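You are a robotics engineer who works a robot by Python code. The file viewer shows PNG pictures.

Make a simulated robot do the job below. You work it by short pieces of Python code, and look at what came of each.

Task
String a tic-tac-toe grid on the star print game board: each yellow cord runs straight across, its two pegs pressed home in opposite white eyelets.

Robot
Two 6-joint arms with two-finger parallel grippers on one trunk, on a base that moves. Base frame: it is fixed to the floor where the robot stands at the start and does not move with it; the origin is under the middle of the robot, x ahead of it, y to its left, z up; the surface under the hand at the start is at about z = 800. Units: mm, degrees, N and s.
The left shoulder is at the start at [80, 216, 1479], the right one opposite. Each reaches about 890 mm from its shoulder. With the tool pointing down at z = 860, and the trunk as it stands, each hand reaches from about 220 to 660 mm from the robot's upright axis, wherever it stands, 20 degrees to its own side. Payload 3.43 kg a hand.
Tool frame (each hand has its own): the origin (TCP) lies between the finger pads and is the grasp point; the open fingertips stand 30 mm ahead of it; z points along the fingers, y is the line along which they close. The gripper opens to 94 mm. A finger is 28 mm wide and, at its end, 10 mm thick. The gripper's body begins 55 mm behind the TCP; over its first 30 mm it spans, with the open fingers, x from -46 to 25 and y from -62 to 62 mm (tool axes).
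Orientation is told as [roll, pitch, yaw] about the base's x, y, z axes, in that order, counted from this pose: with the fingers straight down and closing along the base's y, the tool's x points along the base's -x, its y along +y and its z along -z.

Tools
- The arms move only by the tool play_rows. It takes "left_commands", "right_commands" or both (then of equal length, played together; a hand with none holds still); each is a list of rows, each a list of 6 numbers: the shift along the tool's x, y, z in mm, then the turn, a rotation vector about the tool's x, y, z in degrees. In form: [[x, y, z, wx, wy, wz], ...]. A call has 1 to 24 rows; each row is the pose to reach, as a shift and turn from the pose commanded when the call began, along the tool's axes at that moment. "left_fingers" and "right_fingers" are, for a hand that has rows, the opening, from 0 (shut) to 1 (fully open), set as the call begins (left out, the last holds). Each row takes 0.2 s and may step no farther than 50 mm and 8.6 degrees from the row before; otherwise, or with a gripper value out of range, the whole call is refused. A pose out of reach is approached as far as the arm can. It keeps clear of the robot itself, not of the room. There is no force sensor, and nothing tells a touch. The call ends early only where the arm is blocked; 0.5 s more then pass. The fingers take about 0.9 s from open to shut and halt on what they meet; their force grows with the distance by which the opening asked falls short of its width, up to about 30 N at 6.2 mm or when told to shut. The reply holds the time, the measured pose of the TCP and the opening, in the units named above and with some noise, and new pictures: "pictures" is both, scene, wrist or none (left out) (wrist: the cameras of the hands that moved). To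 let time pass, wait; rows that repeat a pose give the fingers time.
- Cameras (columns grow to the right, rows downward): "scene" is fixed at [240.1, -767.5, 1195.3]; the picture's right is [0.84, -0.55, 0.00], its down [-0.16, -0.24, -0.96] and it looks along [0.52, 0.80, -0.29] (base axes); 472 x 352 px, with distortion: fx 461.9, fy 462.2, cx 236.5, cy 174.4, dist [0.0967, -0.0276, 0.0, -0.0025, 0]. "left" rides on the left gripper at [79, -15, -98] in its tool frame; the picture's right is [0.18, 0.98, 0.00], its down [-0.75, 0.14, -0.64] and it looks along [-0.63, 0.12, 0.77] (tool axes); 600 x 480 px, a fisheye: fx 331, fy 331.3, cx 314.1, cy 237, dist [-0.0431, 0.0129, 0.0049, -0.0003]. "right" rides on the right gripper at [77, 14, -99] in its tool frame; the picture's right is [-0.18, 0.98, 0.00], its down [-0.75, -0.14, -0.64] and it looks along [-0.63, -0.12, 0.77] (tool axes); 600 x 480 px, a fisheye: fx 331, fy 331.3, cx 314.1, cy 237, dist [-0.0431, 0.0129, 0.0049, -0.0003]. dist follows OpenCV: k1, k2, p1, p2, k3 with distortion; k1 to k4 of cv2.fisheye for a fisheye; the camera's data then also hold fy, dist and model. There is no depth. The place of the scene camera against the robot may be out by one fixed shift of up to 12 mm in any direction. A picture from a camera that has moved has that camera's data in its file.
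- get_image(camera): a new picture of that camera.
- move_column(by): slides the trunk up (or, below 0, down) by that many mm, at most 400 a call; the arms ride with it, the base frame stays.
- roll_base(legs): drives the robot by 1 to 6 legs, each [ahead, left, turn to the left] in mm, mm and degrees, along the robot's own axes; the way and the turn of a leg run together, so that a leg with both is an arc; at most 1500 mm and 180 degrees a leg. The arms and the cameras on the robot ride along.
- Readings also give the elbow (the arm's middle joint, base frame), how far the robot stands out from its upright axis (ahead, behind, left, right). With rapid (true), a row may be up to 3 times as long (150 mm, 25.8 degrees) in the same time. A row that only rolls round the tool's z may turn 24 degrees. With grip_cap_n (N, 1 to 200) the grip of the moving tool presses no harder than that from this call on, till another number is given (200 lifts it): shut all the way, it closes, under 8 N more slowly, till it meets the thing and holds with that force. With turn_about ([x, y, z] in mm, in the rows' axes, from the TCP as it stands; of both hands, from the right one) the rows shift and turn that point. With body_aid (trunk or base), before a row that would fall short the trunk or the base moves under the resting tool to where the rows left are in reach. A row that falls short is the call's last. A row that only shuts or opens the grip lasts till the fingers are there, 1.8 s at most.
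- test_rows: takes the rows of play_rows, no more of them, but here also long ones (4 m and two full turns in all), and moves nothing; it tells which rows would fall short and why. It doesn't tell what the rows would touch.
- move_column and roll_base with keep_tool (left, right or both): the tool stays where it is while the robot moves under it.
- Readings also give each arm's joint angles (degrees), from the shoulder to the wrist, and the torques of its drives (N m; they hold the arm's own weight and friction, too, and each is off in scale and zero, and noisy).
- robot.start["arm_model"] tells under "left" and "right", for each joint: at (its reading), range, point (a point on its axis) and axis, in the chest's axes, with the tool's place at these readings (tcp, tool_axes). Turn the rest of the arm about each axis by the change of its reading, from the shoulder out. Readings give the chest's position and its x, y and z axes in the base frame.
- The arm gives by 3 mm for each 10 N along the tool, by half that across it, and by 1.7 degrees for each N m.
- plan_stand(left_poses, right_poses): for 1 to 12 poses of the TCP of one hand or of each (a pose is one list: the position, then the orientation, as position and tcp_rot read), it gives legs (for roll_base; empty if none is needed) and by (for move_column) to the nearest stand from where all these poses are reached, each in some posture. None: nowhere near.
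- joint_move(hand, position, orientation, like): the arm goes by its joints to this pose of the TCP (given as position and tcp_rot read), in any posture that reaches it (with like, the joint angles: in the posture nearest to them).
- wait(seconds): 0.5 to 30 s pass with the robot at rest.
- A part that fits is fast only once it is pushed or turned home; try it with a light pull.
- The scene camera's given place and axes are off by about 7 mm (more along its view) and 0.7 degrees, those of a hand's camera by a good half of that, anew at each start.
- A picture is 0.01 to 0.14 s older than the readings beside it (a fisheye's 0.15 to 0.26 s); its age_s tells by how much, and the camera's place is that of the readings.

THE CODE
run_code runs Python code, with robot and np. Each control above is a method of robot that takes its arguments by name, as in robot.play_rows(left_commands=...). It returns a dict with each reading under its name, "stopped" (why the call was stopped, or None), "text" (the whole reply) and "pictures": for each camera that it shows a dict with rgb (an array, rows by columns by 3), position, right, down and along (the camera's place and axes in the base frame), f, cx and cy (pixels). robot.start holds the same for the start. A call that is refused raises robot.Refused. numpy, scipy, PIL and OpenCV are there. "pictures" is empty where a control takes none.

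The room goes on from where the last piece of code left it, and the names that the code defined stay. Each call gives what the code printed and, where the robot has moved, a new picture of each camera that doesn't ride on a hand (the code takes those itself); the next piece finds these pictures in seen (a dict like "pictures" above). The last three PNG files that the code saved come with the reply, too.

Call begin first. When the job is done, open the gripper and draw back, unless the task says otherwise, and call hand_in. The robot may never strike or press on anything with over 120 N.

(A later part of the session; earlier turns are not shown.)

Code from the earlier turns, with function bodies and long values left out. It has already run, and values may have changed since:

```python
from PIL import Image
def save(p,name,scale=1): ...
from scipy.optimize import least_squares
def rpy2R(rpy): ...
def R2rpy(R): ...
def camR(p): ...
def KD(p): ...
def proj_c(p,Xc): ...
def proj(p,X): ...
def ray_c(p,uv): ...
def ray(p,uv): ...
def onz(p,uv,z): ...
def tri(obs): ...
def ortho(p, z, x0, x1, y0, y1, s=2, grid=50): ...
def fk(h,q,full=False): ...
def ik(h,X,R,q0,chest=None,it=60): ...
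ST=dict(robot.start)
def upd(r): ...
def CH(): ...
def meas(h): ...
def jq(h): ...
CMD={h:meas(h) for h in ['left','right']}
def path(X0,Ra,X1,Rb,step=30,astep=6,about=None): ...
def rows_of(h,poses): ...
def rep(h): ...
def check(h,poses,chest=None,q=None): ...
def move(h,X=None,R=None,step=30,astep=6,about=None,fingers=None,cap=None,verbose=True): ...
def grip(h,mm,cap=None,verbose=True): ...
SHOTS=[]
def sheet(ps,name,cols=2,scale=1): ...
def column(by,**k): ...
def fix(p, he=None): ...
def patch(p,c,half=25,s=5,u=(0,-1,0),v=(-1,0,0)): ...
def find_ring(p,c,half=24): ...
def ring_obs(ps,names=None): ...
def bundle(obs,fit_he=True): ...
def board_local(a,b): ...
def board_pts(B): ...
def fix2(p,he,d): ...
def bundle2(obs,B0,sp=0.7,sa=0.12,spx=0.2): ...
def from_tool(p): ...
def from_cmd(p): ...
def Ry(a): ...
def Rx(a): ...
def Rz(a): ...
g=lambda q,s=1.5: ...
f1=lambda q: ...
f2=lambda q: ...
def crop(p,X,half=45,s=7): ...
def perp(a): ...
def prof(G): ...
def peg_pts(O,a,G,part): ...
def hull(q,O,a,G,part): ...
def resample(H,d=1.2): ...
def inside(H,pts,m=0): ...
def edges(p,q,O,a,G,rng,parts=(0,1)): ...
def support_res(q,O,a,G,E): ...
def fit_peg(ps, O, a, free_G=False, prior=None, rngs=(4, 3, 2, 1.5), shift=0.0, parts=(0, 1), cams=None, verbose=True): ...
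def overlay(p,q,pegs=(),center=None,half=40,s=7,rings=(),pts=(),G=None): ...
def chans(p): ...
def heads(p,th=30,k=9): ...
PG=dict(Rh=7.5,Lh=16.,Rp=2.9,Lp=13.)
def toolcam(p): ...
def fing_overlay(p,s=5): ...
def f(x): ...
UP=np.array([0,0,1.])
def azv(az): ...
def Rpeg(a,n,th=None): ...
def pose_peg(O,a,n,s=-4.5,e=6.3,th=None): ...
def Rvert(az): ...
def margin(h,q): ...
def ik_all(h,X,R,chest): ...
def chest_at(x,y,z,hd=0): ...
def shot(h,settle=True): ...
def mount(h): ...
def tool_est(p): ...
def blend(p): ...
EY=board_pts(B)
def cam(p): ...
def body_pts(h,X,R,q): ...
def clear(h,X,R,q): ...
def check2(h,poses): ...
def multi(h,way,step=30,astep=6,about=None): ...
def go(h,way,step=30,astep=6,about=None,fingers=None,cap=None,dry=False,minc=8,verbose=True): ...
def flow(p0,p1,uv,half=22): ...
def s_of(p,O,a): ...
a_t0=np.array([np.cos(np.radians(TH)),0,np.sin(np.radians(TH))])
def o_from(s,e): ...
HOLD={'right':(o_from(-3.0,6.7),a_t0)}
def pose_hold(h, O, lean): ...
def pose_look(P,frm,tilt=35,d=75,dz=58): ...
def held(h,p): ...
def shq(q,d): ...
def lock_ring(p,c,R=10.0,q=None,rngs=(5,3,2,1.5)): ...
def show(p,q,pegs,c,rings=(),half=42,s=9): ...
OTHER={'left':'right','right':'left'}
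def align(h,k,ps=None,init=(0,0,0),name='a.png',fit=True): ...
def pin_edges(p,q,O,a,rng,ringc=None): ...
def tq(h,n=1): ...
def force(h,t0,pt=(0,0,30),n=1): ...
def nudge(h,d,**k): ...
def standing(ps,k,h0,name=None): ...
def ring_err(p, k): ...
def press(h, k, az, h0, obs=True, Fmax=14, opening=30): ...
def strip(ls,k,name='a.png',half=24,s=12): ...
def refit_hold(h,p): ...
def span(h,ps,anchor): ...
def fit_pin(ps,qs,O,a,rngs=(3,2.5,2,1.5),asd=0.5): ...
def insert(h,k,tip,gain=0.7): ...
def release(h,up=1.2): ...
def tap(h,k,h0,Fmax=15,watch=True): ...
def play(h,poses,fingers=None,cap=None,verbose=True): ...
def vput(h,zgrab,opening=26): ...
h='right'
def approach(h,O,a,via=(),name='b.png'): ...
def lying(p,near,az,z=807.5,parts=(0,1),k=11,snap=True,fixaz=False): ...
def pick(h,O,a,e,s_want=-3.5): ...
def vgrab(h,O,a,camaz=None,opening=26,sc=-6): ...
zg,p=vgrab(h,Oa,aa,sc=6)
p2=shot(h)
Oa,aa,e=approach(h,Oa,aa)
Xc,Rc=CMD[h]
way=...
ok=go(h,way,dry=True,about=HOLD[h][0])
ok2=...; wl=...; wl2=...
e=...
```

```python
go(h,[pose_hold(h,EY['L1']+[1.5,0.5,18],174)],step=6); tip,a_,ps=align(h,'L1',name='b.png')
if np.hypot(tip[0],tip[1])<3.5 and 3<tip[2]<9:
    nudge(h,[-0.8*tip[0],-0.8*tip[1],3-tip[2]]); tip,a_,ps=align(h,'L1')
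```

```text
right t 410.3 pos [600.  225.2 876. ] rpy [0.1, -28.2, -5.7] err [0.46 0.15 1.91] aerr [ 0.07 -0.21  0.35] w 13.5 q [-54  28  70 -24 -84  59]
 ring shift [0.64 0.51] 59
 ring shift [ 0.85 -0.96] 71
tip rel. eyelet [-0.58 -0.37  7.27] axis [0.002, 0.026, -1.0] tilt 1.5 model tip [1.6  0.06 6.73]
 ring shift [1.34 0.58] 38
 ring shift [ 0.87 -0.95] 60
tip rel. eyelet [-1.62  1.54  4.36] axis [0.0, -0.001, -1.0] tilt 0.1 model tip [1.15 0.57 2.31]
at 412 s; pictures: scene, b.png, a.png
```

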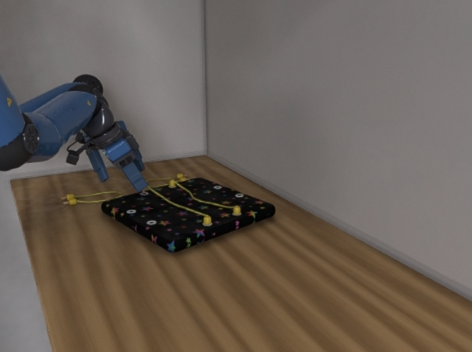

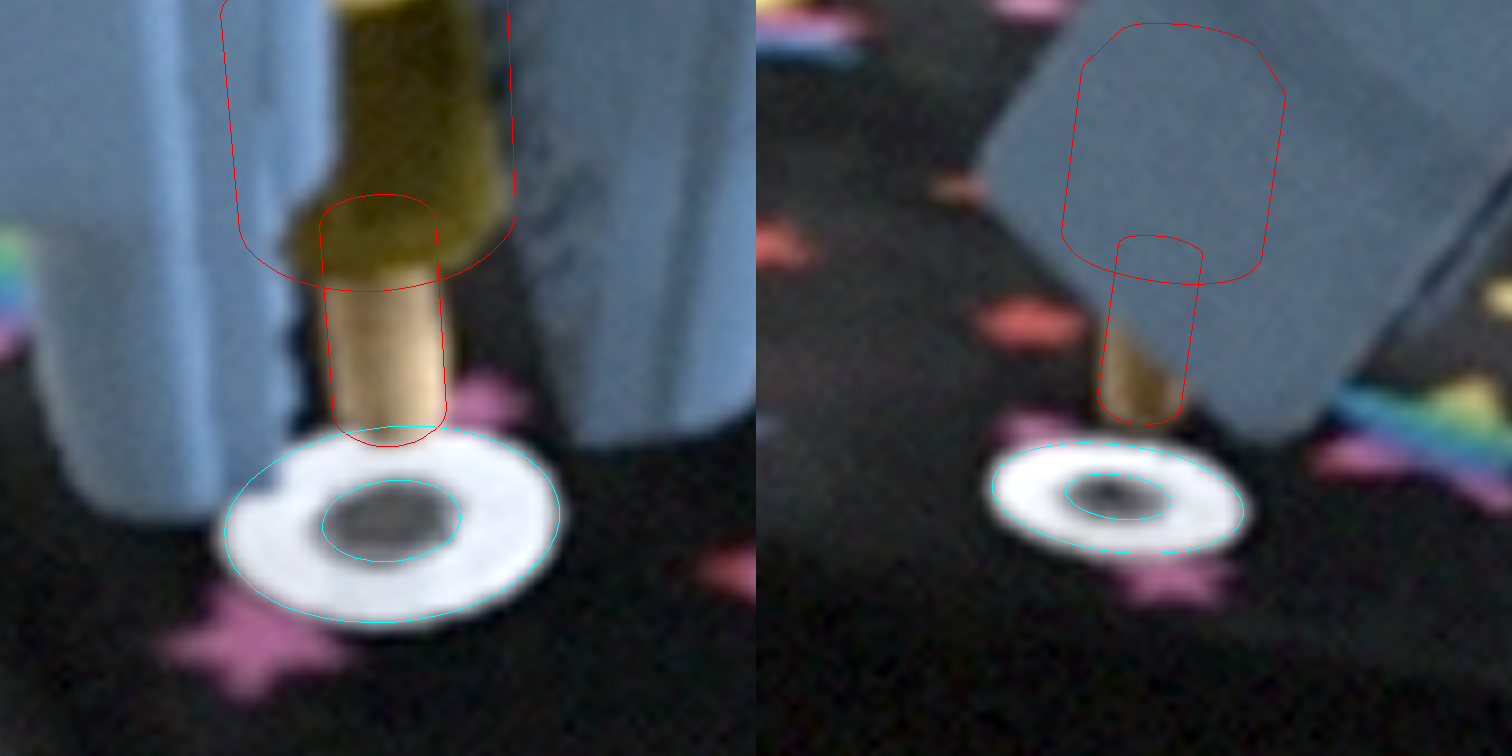

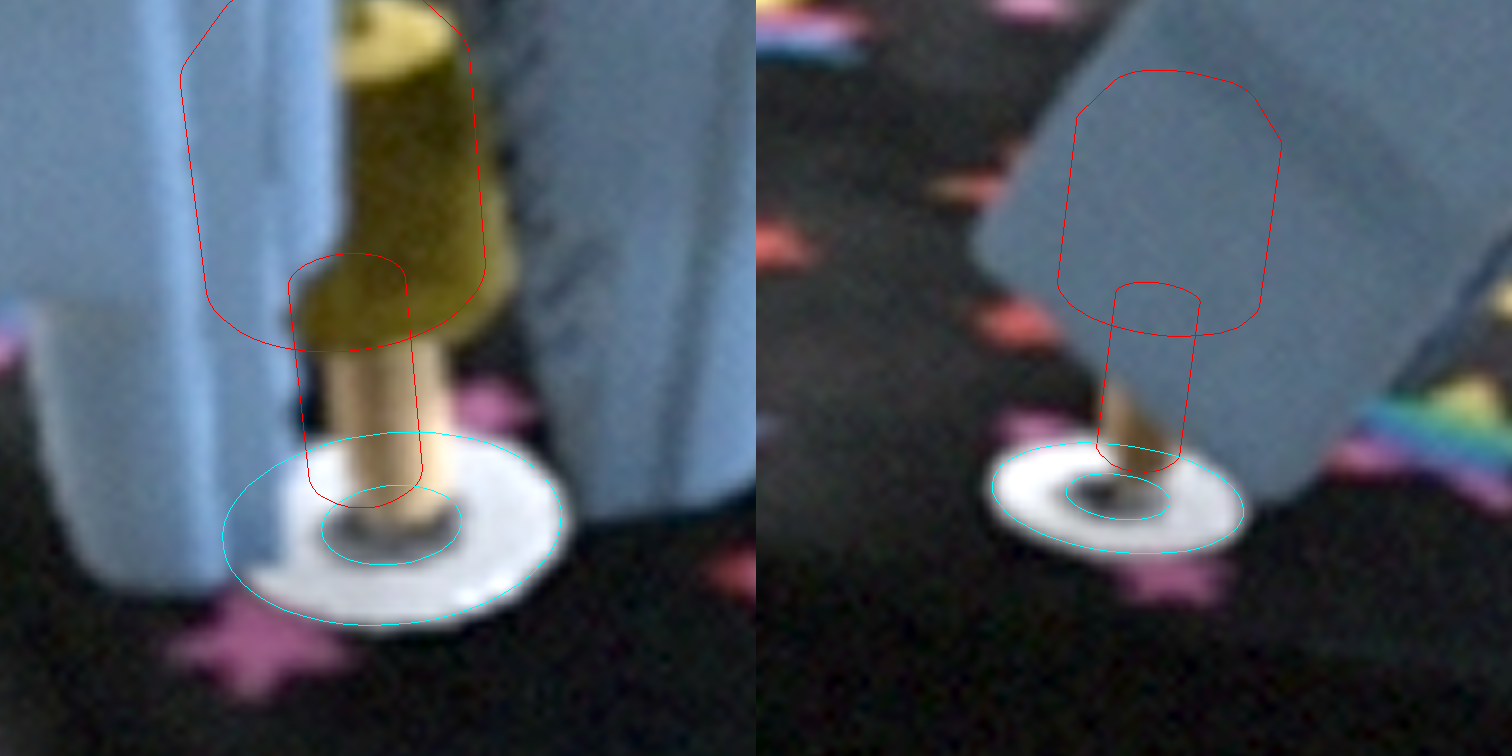

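```python
PIN={}
def align(h,k,ps=None,init=(0,0,0),name='a.png',reuse=False):
    ps=ps or [shot(h),shot(OTHER[h],False)]; qs=[]
    for p in ps:
        q,d,n=lock_ring(p,EY[k]); qs.append(q); print(' ring shift',d,n)
    O,a=held(h,ps[0]); O=O+init
    if reuse:
        uv,dist=PIN[h]; r0=ray(qs[0],uv); t0_=qs[0]['position']+r0*dist
        # only the depth along the holding camera's ray is refitted, from the other picture
        x=0.
        for rng in (2.5,2,1.5):
            E=pin_edges(ps[1],qs[1],t0_+x*r0-13*a,a,rng)
            x=least_squares(lambda v:np.r_[support_res(qs[1],t0_+v[0]*r0-13*a,a,PG,E),v[0]*0.5],[x],loss='soft_l1',f_scale=0.3).x[0]
        print(' depth change %.1f'%x); O=t0_+x*r0-13*a
    else:
        O,a=fit_pin(ps,qs,O,a,asd=0.25); tp=O+13*a; PIN[h]=(proj(qs[0],tp),np.linalg.norm(tp-qs[0]['position']))
    tip=O+PG['Lp']*a-EY[k]; print('tip rel. eyelet',tip,'tilt %.1f'%np.degrees(np.arccos(-a[2])),'model tip',held(h,ps[0])[0]+13*held(h,ps[0])[1]-EY[k])
    sheet([show(p,q,[(O,a)],EY[k]+[0,0,10],[EY[k]]) for p,q in zip(ps,qs)],name,cols=len(ps)); return tip,a,ps
align(h,'L1',SHOTS[-4:-2],name='tmp.jpg'); tip,a_,ps=align(h,'L1',SHOTS[-2:],reuse=True)
```

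```text
ring shift [0.64 0.51] 59
 ring shift [ 0.85 -0.96] 71
tip rel. eyelet [-0.57 -0.49  7.24] tilt 0.1 model tip [1.6  0.06 6.73]
 ring shift [1.34 0.58] 38
 ring shift [ 0.87 -0.95] 60
 depth change 0.6
tip rel. eyelet [-0.66 -0.41  2.44] tilt 0.1 model tip [1.15 0.57 2.31]
at 412 s; pictures: a.png
```

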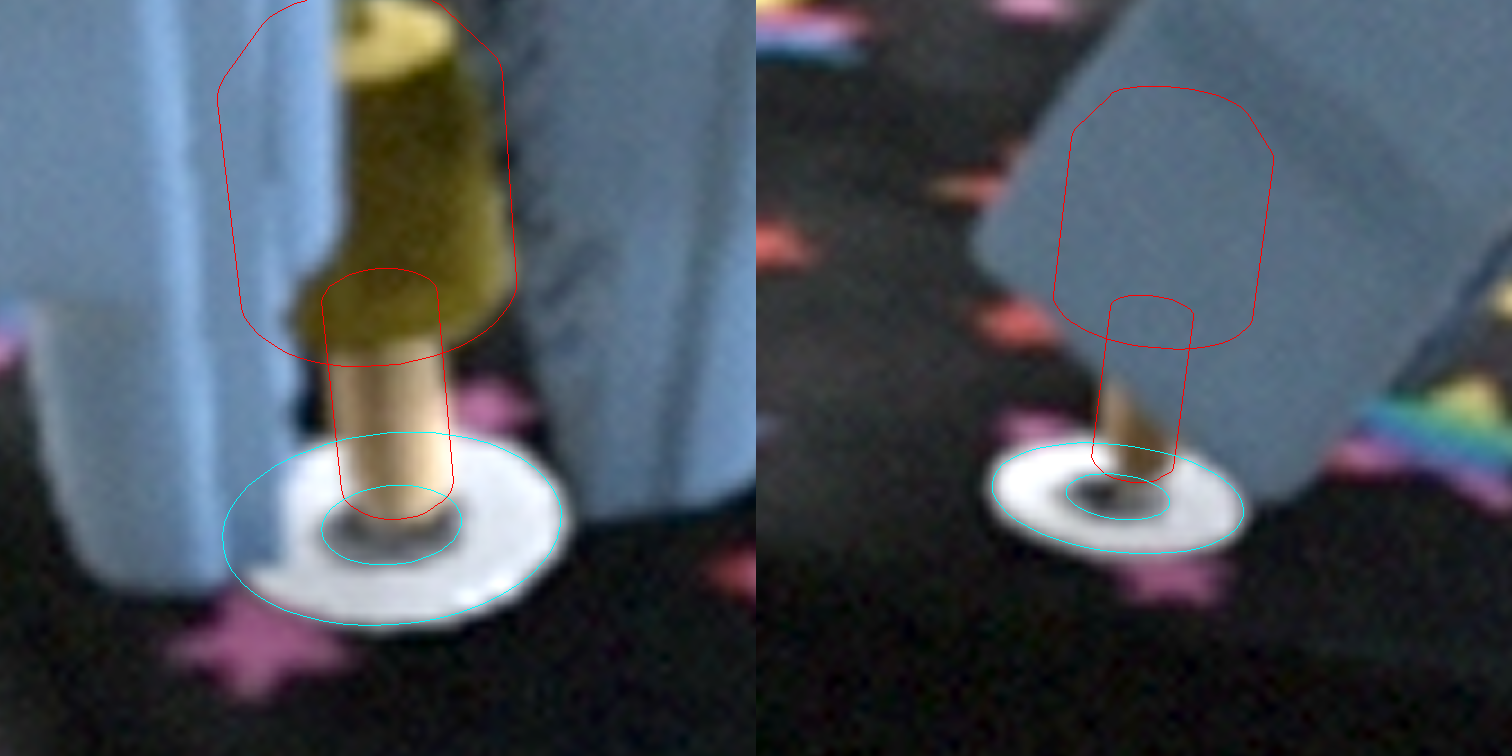

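```python
z,t0=insert(h,'L1',tip,gain=1.0)
```

```text
tip z (asked) 0.5 F [-0.18 -0.09 -0.01]
tip z (asked) -1.0 F [ 0.06 -0.17  0.09]
tip z (asked) -2.5 F [ 0.56 -0.84  1.29]
tip z (asked) -4.0 F [ 1.45 -1.58  2.  ]
tip z (asked) -5.5 F [ 0.51 -1.14  3.16]
tip z (asked) -7.0 F [ 2.44 -1.02  1.66]
tip z (asked) -8.5 F [ 0.46 -0.96  3.46]
tip z (asked) -10.0 F [ 1.95 -1.56  3.89]
tip z (asked) -11.5 F [ 1.55 -2.67  7.91]
at 423 s; pictures: scene, a.png
```

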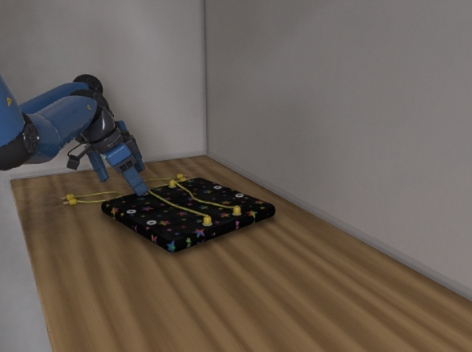

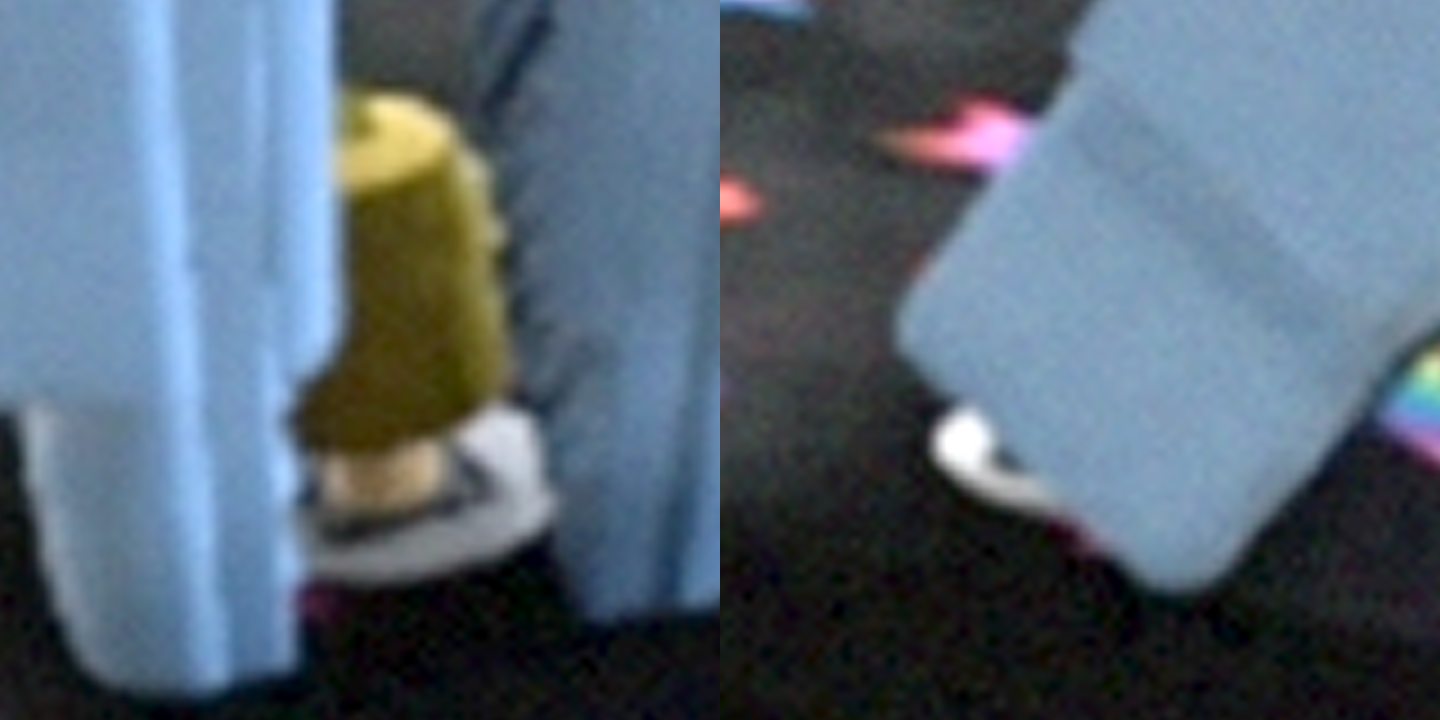

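```python
release(h,2.0)
go('left',[pose_look(EY['L1'],105,36,d=125,dz=52)])
e=shot('right'); o=shot('left',False); Os,as_=standing([e,o],'L1',5.5,'b.png'); h0=(Os-EY['L1'])[2]
if 2<h0<8:
    go(h,[(EY['L1']+[-5,-10,78],Rvert(250)),(EY['L1']+[1,0,70],Rvert(270))],fingers=40/94); tap(h,'L1',h0)
```

```text
left t 427.2 pos [583.8 345.2 879.8] rpy [0.3, -36.1, -75.0] err [-1.19  1.94 -1.1 ] aerr [-0.03 -0.26  0.18] w 93.2 q [  31   11   94   37 -111  -94]
L1 shoulder rel. eyelet [ 0.33 -0.    5.7 ] tilt 0.5
right t 431.6 pos [616.4 222.4 901.1] rpy [0.0, -0.1, 90.0] err [-1.95 -0.12  2.2 ] aerr [ 0.1 -0.   0. ] w 40.4 q [-44  42  54   0 -97 -46]
centre [-1.12 -0.79 72.26] 34
 down 2 F [-0.18  0.04  0.4 ] tcp over ring 51.8
 down 4 F [-0.03  0.13  0.14] tcp over ring 51.0
 down 6 F [-0.52 -0.27  4.41] tcp over ring 50.6
 down 8 F [-0.96 -0.8   6.1 ] tcp over ring 49.6
 down 10 F [-0.56 -0.57  5.48] tcp over ring 45.8
 down 12 F [-0.94 -0.98  5.67] tcp over ring 44.4
 down 14 F [-1.04 -1.03  8.04] tcp over ring 44.3
 down 16 F [-1.9  -2.42 11.49] tcp over ring 44.2
 down 18 F [-3.1  -4.08 16.22] tcp over ring 44.1
at 446 s; pictures: scene, b.png, a.png
```

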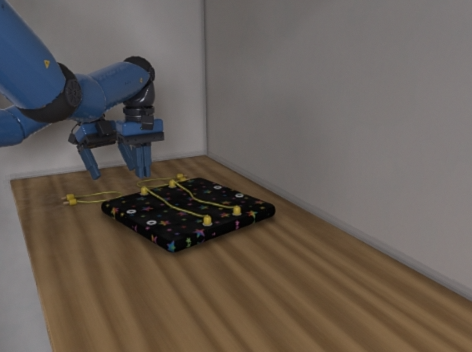

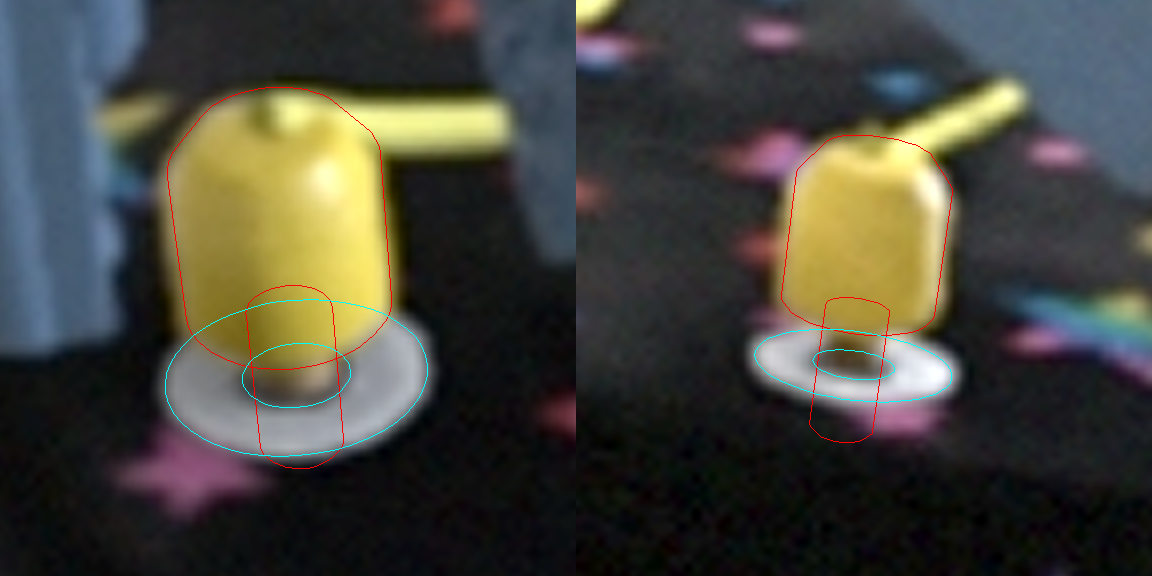

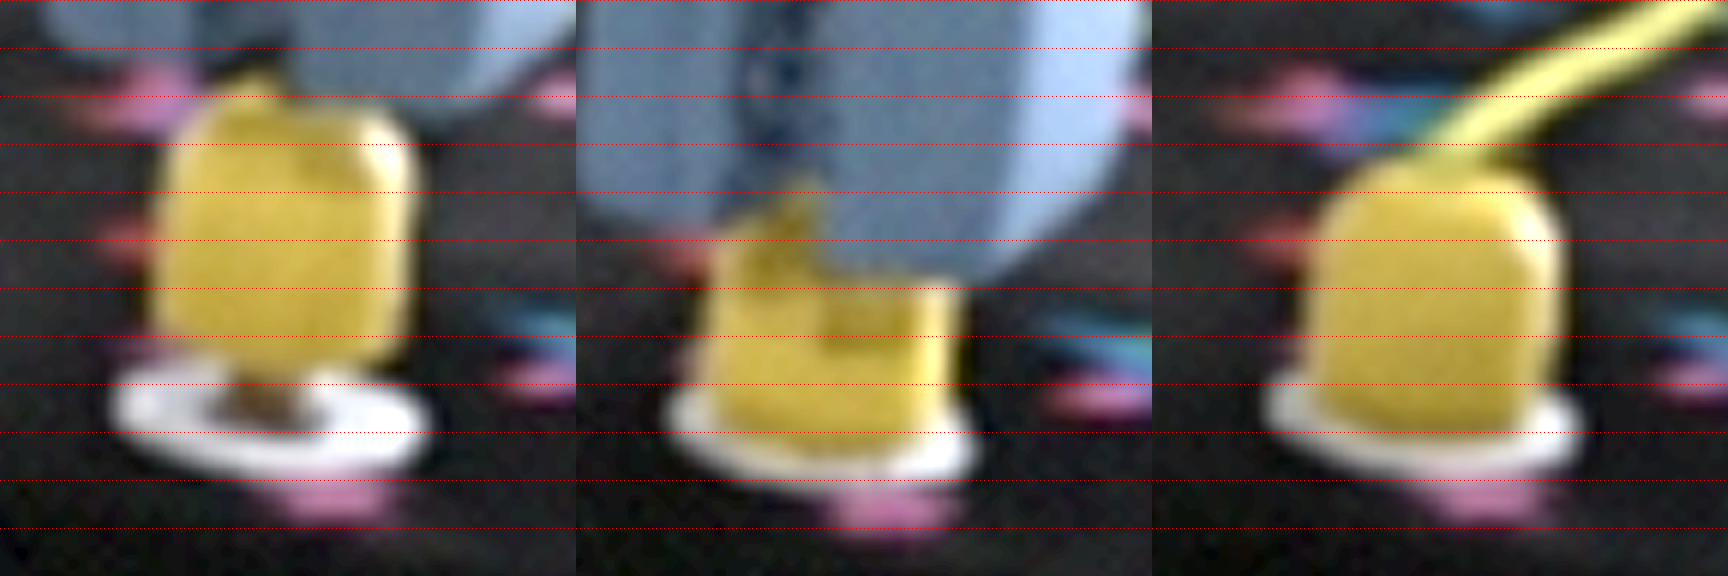

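```python
go('right',[(np.array([620,150,935.]),Ry(-10)@Rvert(250)),(np.array([620,-150,935.]),rpy2R([0,-25,30]))],fingers=1)
for cz in (1350,1400):
  for pos in [(480,340),(520,360),(480,280),(560,380)]:
    o=[]
    for az in (-70,-50,-30,30,50,70):
        X,R=pose_peg([*pos,807.5],azv(az),UP); s=ik_all('left',X,R,chest_at(111,30,cz))
        if s:
            ST0=ST['chest position']; ST['chest position']=[111,30,cz]; c=clear('left',X,R,s[0]); ST['chest position']=ST0
            o.append((az,int(margin('left',s[0])),int(min(c['board'],c['side'])),int(c['table'])))
    print(cz,pos,o)
```

```text
right t 449.2 pos [ 618.3 -149.9  938.3] rpy [0.0, -25.1, 29.9] err [-1.7  0.1  3.3] aerr [ 0.05 -0.09 -0.1 ] w 93.3 q [  1   4 117  13 -99 -26]
1350 (480, 340) [(-50, 10, 34, 12), (-30, 26, 94, 12), (30, 24, 75, 12), (50, 28, 45, 12), (70, 23, 5, 12)]
1350 (520, 360) [(-70, 2, -30, 12), (-50, 14, 11, 12), (-30, 31, 70, 12), (30, 26, 50, 12), (50, 31, 15, 12), (70, 29, 7, 12)]
1350 (480, 280) [(-70, 4, 53, 12), (-50, 17, 94, 12), (-30, 29, 128, 12), (30, 25, 75, 12), (50, 29, 54, 12), (70, 12, 14, 12)]
1350 (560, 380) [(-70, 5, -53, 12), (-50, 17, -12, 12), (-30, 34, 47, 12), (30, 30, 46, 12), (50, 35, 7, 12), (70, 34, 7, 12)]
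1400 (480, 340) [(-70, 4, -6, 12), (-50, 15, 34, 12), (-30, 30, 94, 12), (30, 32, 75, 12), (50, 39, 45, 12), (70, 27, 5, 12)]
1400 (520, 360) [(-70, 8, -30, 12), (-50, 19, 11, 12), (-30, 35, 70, 12), (30, 37, 50, 12), (50, 42, 15, 12), (70, 33, 7, 12)]
1400 (480, 280) [(-70, 9, 53, 12), (-50, 22, 94, 12), (-30, 40, 128, 12), (30, 35, 75, 12), (50, 33, 54, 12), (70, 17, 14, 12)]
1400 (560, 380) [(-70, 12, -53, 12), (-50, 22, -12, 12), (-30, 38, 47, 12), (30, 41, 46, 12), (50, 46, 7, 12), (70, 38, 7, 12)]
at 449 s; pictures: scene
```

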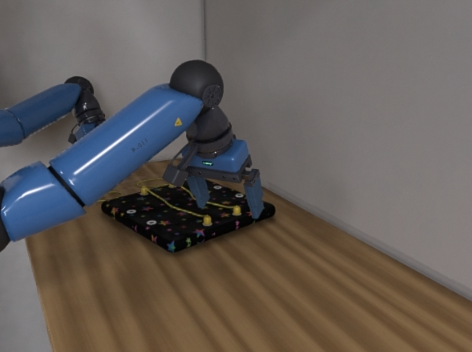

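```python
column(50); h='left'
go(h,[(np.array([520,330,915.]),rpy2R([0,-12,-20])),(np.array([480,325,880.]),rpy2R([0,-3,0]))],fingers=70/94); e=shot(h); save(e,'a.png',1.5)
print([(np.round(x[0]).tolist(),onz(cam(e),x[0],807.5).round(1).tolist()) for x in heads(e)])
Oa,aa,aza=lying(e,[475,320],180); Ob,ab,azb=lying(e,[478,355],180)
Image.fromarray(overlay(e,cam(e),[(Oa,aa),(Ob,ab)],center=(Oa+Ob)/2,half=70,s=6)).save('b.png')
```

```text
None [111.7, 29.6, 1399.4] [584.2, 345.3, 930.7] [617.9, -149.0, 987.3] [282.7, 301.0, 1050.9] [253.7, -187.2, 1040.2] [557.0, 387.0, 495.0, 337.0]
left t 450.4 pos [584.2 345.3 930.7] rpy [0.0, -36.0, -74.9] err [-0.79  2.04 -0.2 ] aerr [-0.   0.   0.1] w 93.2 q [  31   11   94   37 -111  -94]
right t 450.4 pos [ 617.9 -149.   987.3] rpy [-0.1, -25.0, 30.0] err [-2.1  1.   2.3] aerr [-0.08 -0.05 -0.04] w 93.3 q [   1    4  118   13 -100  -26]
left t 453.8 pos [479.  326.5 879.6] rpy [-0.1, -2.9, 0.5] err [-1.   1.5 -0.4] aerr [-0.1   0.1   0.49] w 70.0 q [  16  -10  116    1 -103  -16]
[([291.0, 126.0], [476.6, 315.2, 807.5]), ([354.0, 143.0], [480.1, 351.1, 807.5])]
lying O [469.03 315.82 807.5 ] az -176.2
lying O [472.81 352.04 807.5 ] az -179.5
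at 454 s; pictures: scene, a.png, b.png
```

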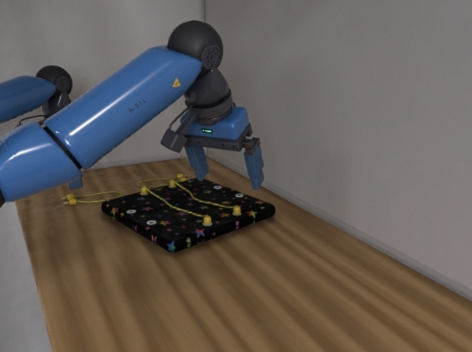

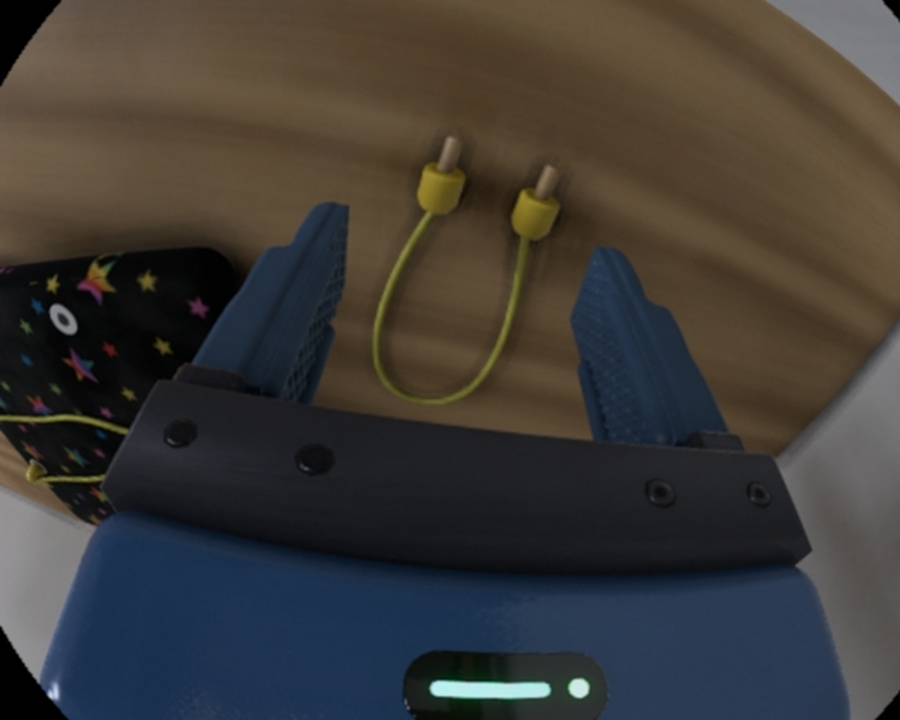

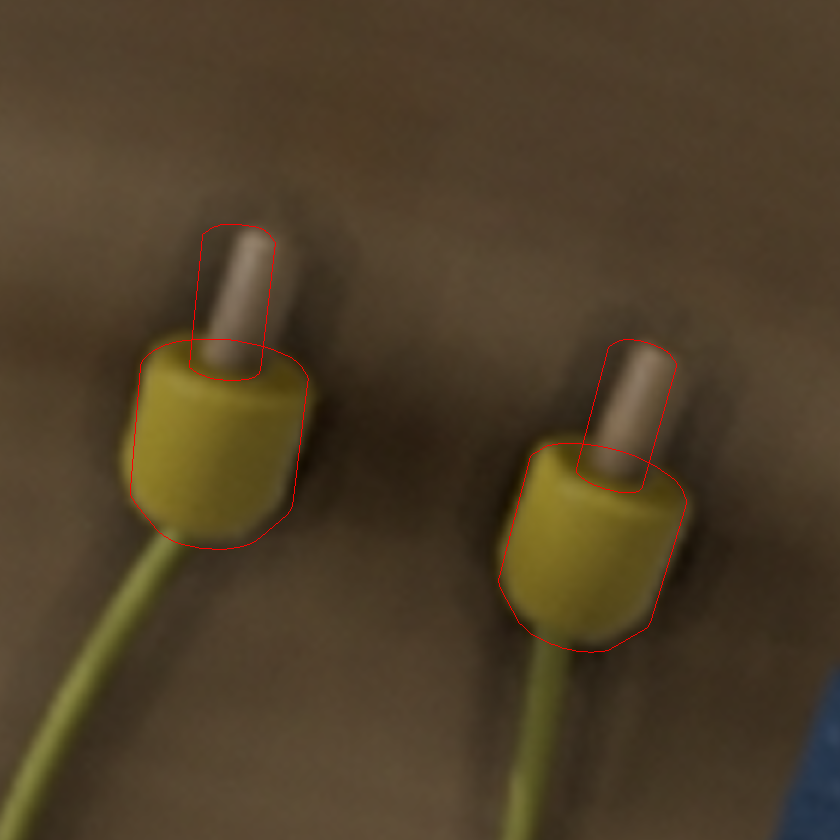

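```python
zg,p=vgrab(h,Oa,azv(176)); nudge(h,[0,0,6])
way=[(np.array([445,270,zg+6]),Rvert(235)),(np.array([435,225,zg+6]),Rvert(285)),(np.array([468,185,zg+6]),Rvert(315))]
if go(h,way,dry=True) and 11<ST['left_width']<16:
    go(h,way,step=15); vput(h,zg); go(h,[(np.array([460,205,885.]),Ry(-5)@Rvert(315))],fingers=80/94); e=shot(h); save(e,'a.png',1.5)
    print([(np.round(x[0]).tolist(),onz(cam(e),x[0],807.5).round(1).tolist()) for x in heads(e)])
```

```text
lying O [466.89 315.5  807.5 ] az 176.0
move [  0.59  -1.32 -20.87]
F [ 0.07 -0.    0.04] tip over table 0.3
width 13.5
left {'q': [-12, -12, 109, 0, -98, 147], 'err': 0.0, 'margin': 17.4, 'jump': 8, 'table': 92, 'board': 63, 'wall': 371, 'side': 206}
left t 466.0 pos [467.  185.2 835.8] rpy [0.1, -0.2, 135.1] err [-1.    0.2  -1.33] aerr [0.07 0.21 0.1 ] w 13.5 q [-12 -12 109   0 -98 147]
left t 469.6 pos [459.7 203.9 884.7] rpy [-3.6, 3.4, 134.9] err [-0.3 -1.1 -0.3] aerr [0.14 0.05 0.01] w 79.8 q [  -9  -16  121   -1 -101  144]
[([212.0, 2.0], [562.4, 201.9, 807.5]), ([337.0, 123.0], [463.3, 188.0, 807.5])]
at 470 s; pictures: scene, a.png
```

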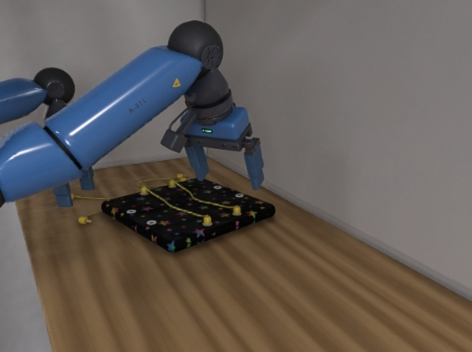

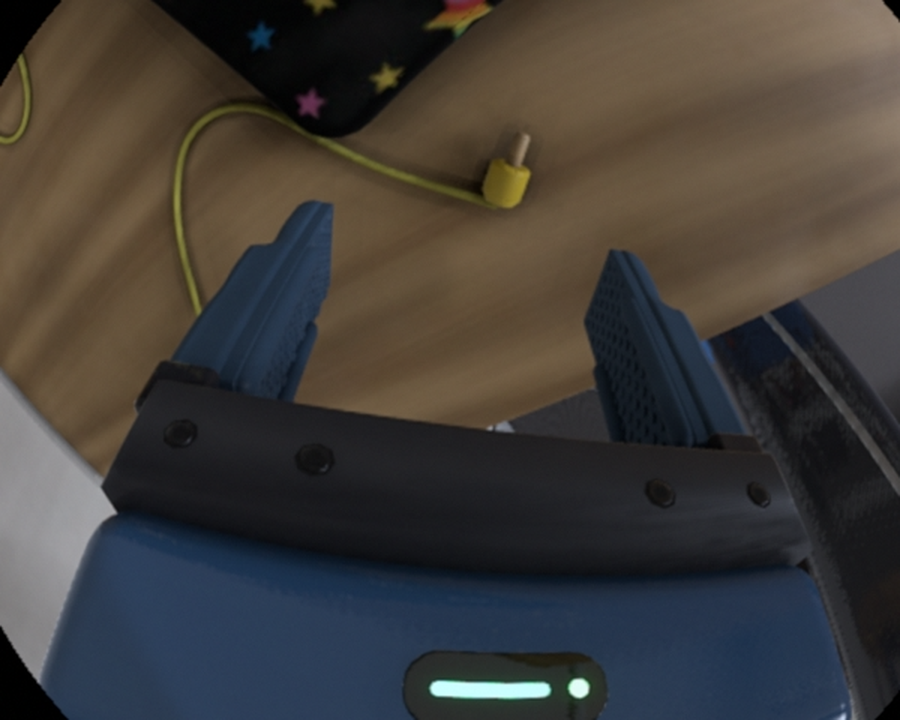

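```python
Oa,aa,aza=lying(e,[463,188],-45,fixaz=True)
zg,p=vgrab(h,Oa,azv(-45),sc=6); nudge(h,[0,0,6])
way=[(np.array([478,118,zg+6]),Rvert(308))]
if go(h,way,dry=True) and 11<ST['left_width']<16:
    go(h,way,step=15); vput(h,zg); go(h,[(np.array([465,150,885.]),Ry(-5)@Rvert(308))],fingers=80/94); e=shot(h); save(e,'a.png',1.5)
    print([(np.round(x[0]).tolist(),onz(cam(e),x[0],807.5).round(1).tolist()) for x in heads(e)])
```

```text
lying O [469.73 182.07 807.5 ] az -45.0
lying O [469.88 183.26 807.5 ] az -45.0
move [  0.56  -1.35 -19.96]
F [-0.17  0.22 -0.15] tip over table 1.7
width 14.0
left {'q': [-24, -7, 105, 0, -98, 152], 'err': 0.0, 'margin': 17.0, 'jump': 5, 'table': 93, 'board': 64, 'wall': 361, 'side': 274}
left t 477.7 pos [476.8 119.5 837. ] rpy [-0.1, -0.3, 128.2] err [-1.2   1.5  -1.04] aerr [0.3  0.11 0.2 ] w 14.0 q [-24  -7 105   0 -98 152]
left t 481.7 pos [462.6 151.4 884.7] rpy [-4.0, 3.2, 128.2] err [-2.4  1.4 -0.3] aerr [-0.06 -0.12  0.31] w 80.2 q [ -20  -13  119   -2 -101  148]
[([258.0, 38.0], [531.3, 134.7, 807.5]), ([53.0, 71.0], [636.2, 245.1, 807.5]), ([344.0, 120.0], [464.7, 131.2, 807.5])]
at 482 s; pictures: scene, a.png
```

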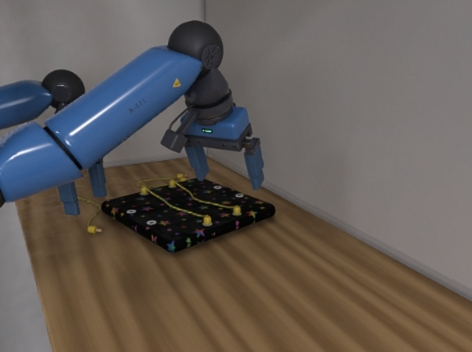

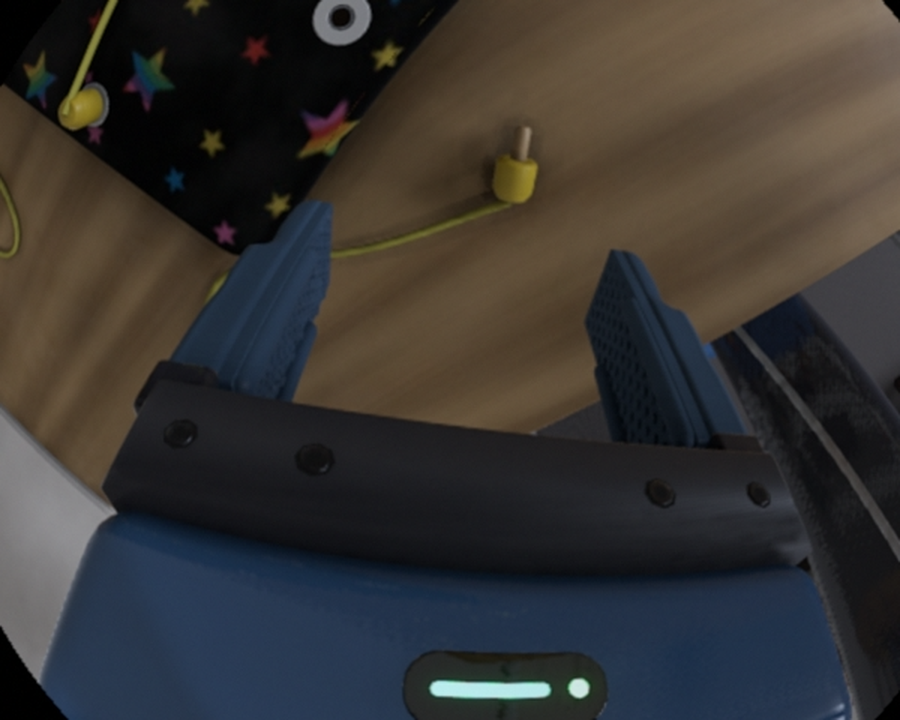

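```python
Oa,aa,aza=lying(e,[465,131],-52)
Oa,aa,e=approach(h,Oa,aa)
```

```text
lying O [470.41 125.86 807.5 ] az -48.5
left {'q': [15, -29, 100, 68, -58, 84], 'err': 0.0, 'margin': 13.6, 'jump': 9, 'table': 13, 'board': 58, 'wall': 394, 'side': 254}
left t 484.7 pos [452.9 147.5 882.7] rpy [0.4, 61.9, 132.4] err [0.61 1.19 0.29] aerr [-0.05  0.21  0.5 ] w 27.4 q [ 15 -32 112  64 -62  94]
left t 485.8 pos [451.5 146.9 840.7] rpy [0.1, 62.1, 131.9] err [-0.79  0.59 -0.71] aerr [-0.11 -0.03  0.27] w 27.4 q [ 15 -30 103  67 -58  86]
lying O [471.88 127.18 807.5 ] az -53.2
at 486 s; pictures: scene, b.png
```

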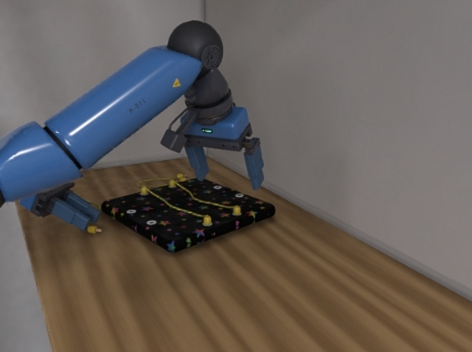

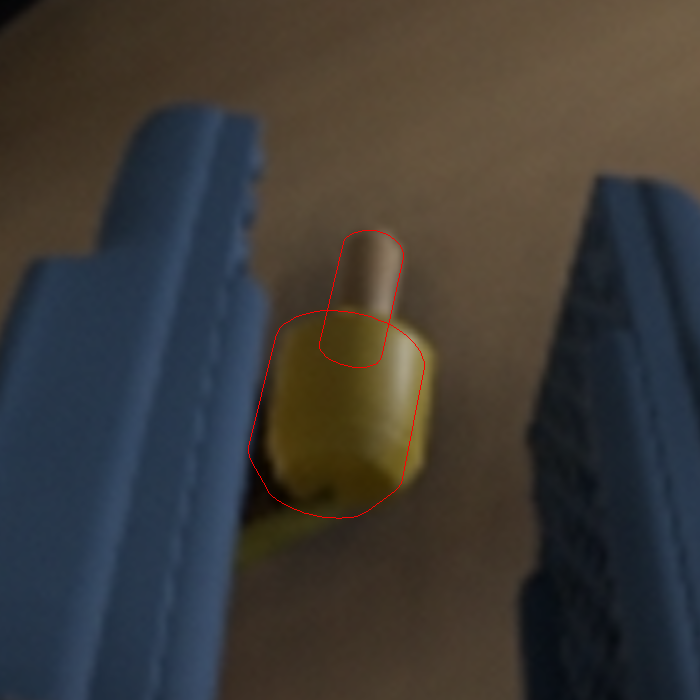

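```python
Oa,aa,aza=lying(e,Oa-8*aa+[-0.8,-0.8,0],-47,fixaz=True,snap=False)
Image.fromarray(overlay(e,cam(e),[(Oa,aa)],half=50,s=6)).save('b.png')
pick(h,Oa,aa,e)
```

```text
lying O [472.45 125.65 807.5 ] az -47.0
lying O [471.57 125.15 807.5 ] az -47.0
correct [-0.87 -0.75 -0.  ]
  Fz -0.5 corner 1.6
  Fz 0.7 corner 1.3
  Fz -0.0 corner 1.5
  Fz 1.9 corner 1.0
width 13.8
at 497 s; pictures: scene, b.png, a.png
```

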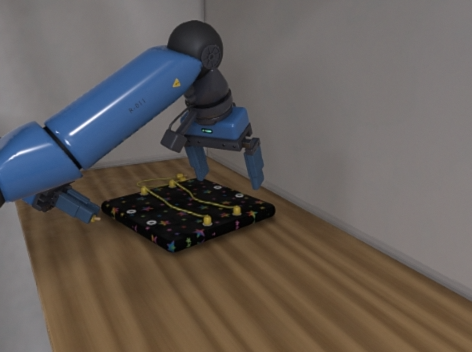

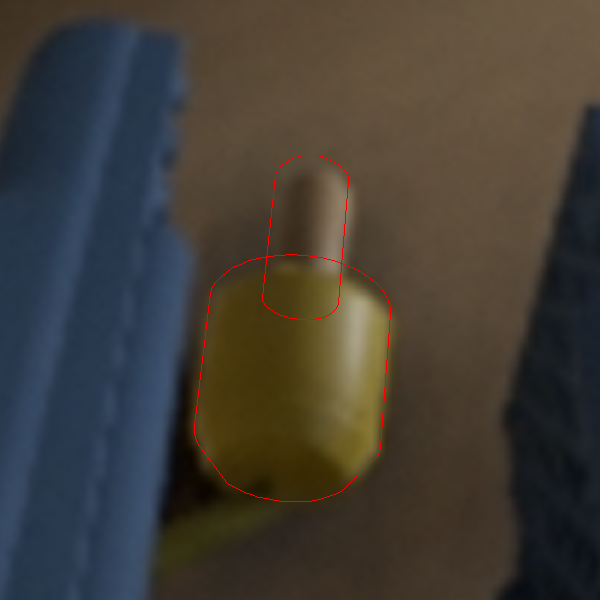

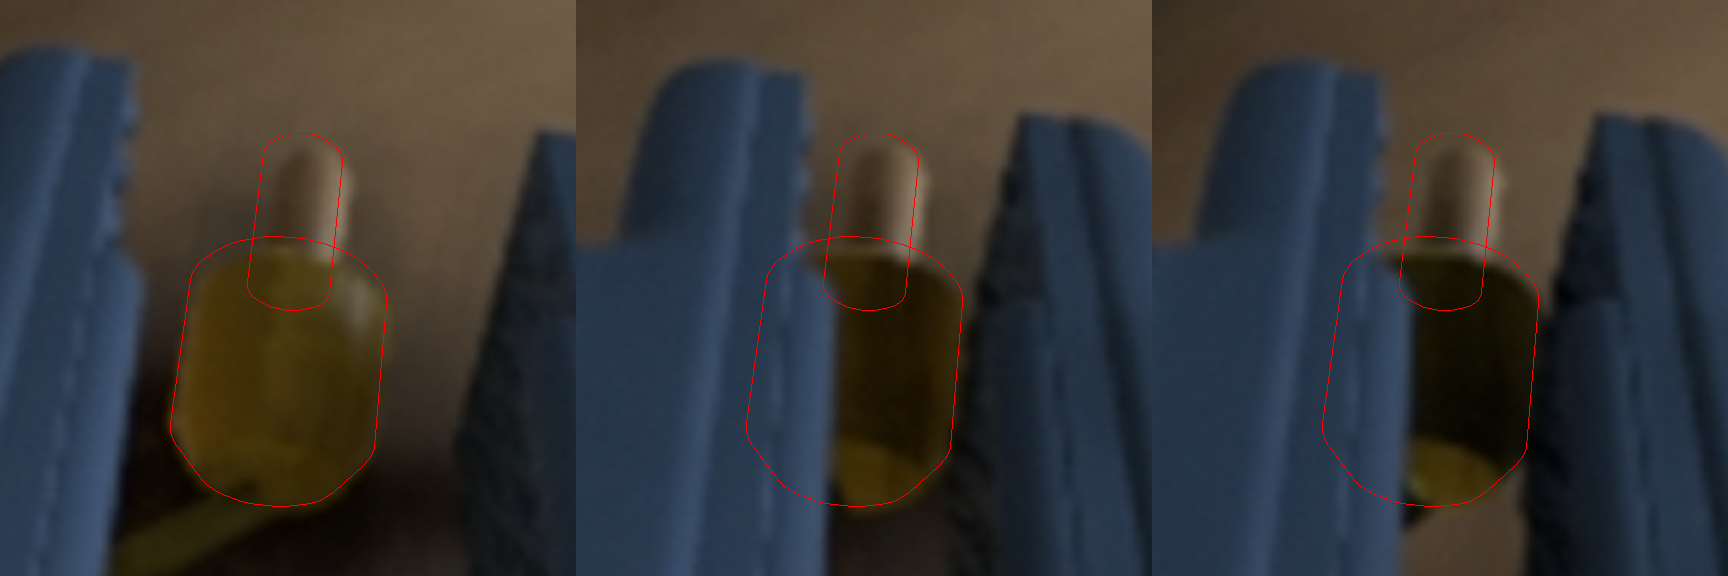

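```python
HOLD[h]=(HOLD[h][0]-0.8*a_t0+[0,0.5,0],a_t0)
Xc,Rc=CMD[h]
way=[(Xc+[0,0,20],Rc),pose_hold(h,[500,120,865],235),pose_hold(h,EY['F1']+[-10,15,36],203),pose_hold(h,EY['F1']+[0.5,0,19.5],203)]
wr=[pose_look(EY['F1'],290,30,d=140,dz=85),pose_look(EY['F1'],290,33,d=95,dz=60)]
ok=go(h,way,dry=True,about=HOLD[h][0]); ok2=go('right',wr,dry=True)
if ok and ok2:
    go(h,way[:-1],about=HOLD[h][0],step=22); go('right',wr); go(h,way[-1:],step=10); tip,a_,ps=align(h,'F1')
    sheet([np.ascontiguousarray(x['rgb'][::-1,::-1]) for x in ps],'b.png',scale=1.3)
```

```text
left {'q': [-42, 0, 100, -25, -88, 63], 'err': 0.0, 'margin': 9.8, 'jump': 6, 'table': 58, 'board': 64, 'wall': 337, 'side': 260}
right {'q': [-6, 14, 83, 33, -104, -98], 'err': 0.0, 'margin': 5.2, 'jump': 6, 'table': 103, 'board': 96, 'wall': 200, 'side': 576}
left t 503.4 pos [535.6  59.5 889.3] rpy [0.2, -28.0, 23.0] err [-0.51  0.7  -1.39] aerr [0.16 0.07 0.09] w 13.8 q [-41  -2 106 -25 -90  61]
right t 507.3 pos [595.4 -36.  893.8] rpy [0.3, -33.1, 110.1] err [-0.87  1.42  4.9 ] aerr [0.01 0.27 0.26] w 93.3 q [  -6   14   84   33 -105  -98]
left t 508.3 pos [547.4  45.6 873.6] rpy [0.2, -28.0, 23.0] err [ 0.79  1.8  -0.59] aerr [0.16 0.07 0.09] w 13.8 q [-42   0 100 -25 -88  63]
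 ring shift [ 1.77 -0.74] 54
 ring shift [-0.9   1.17] 72
tip rel. eyelet [1.08 1.69 6.84] tilt 0.2 model tip [0.64 2.24 6.15]
at 509 s; pictures: scene, a.png, b.png
```

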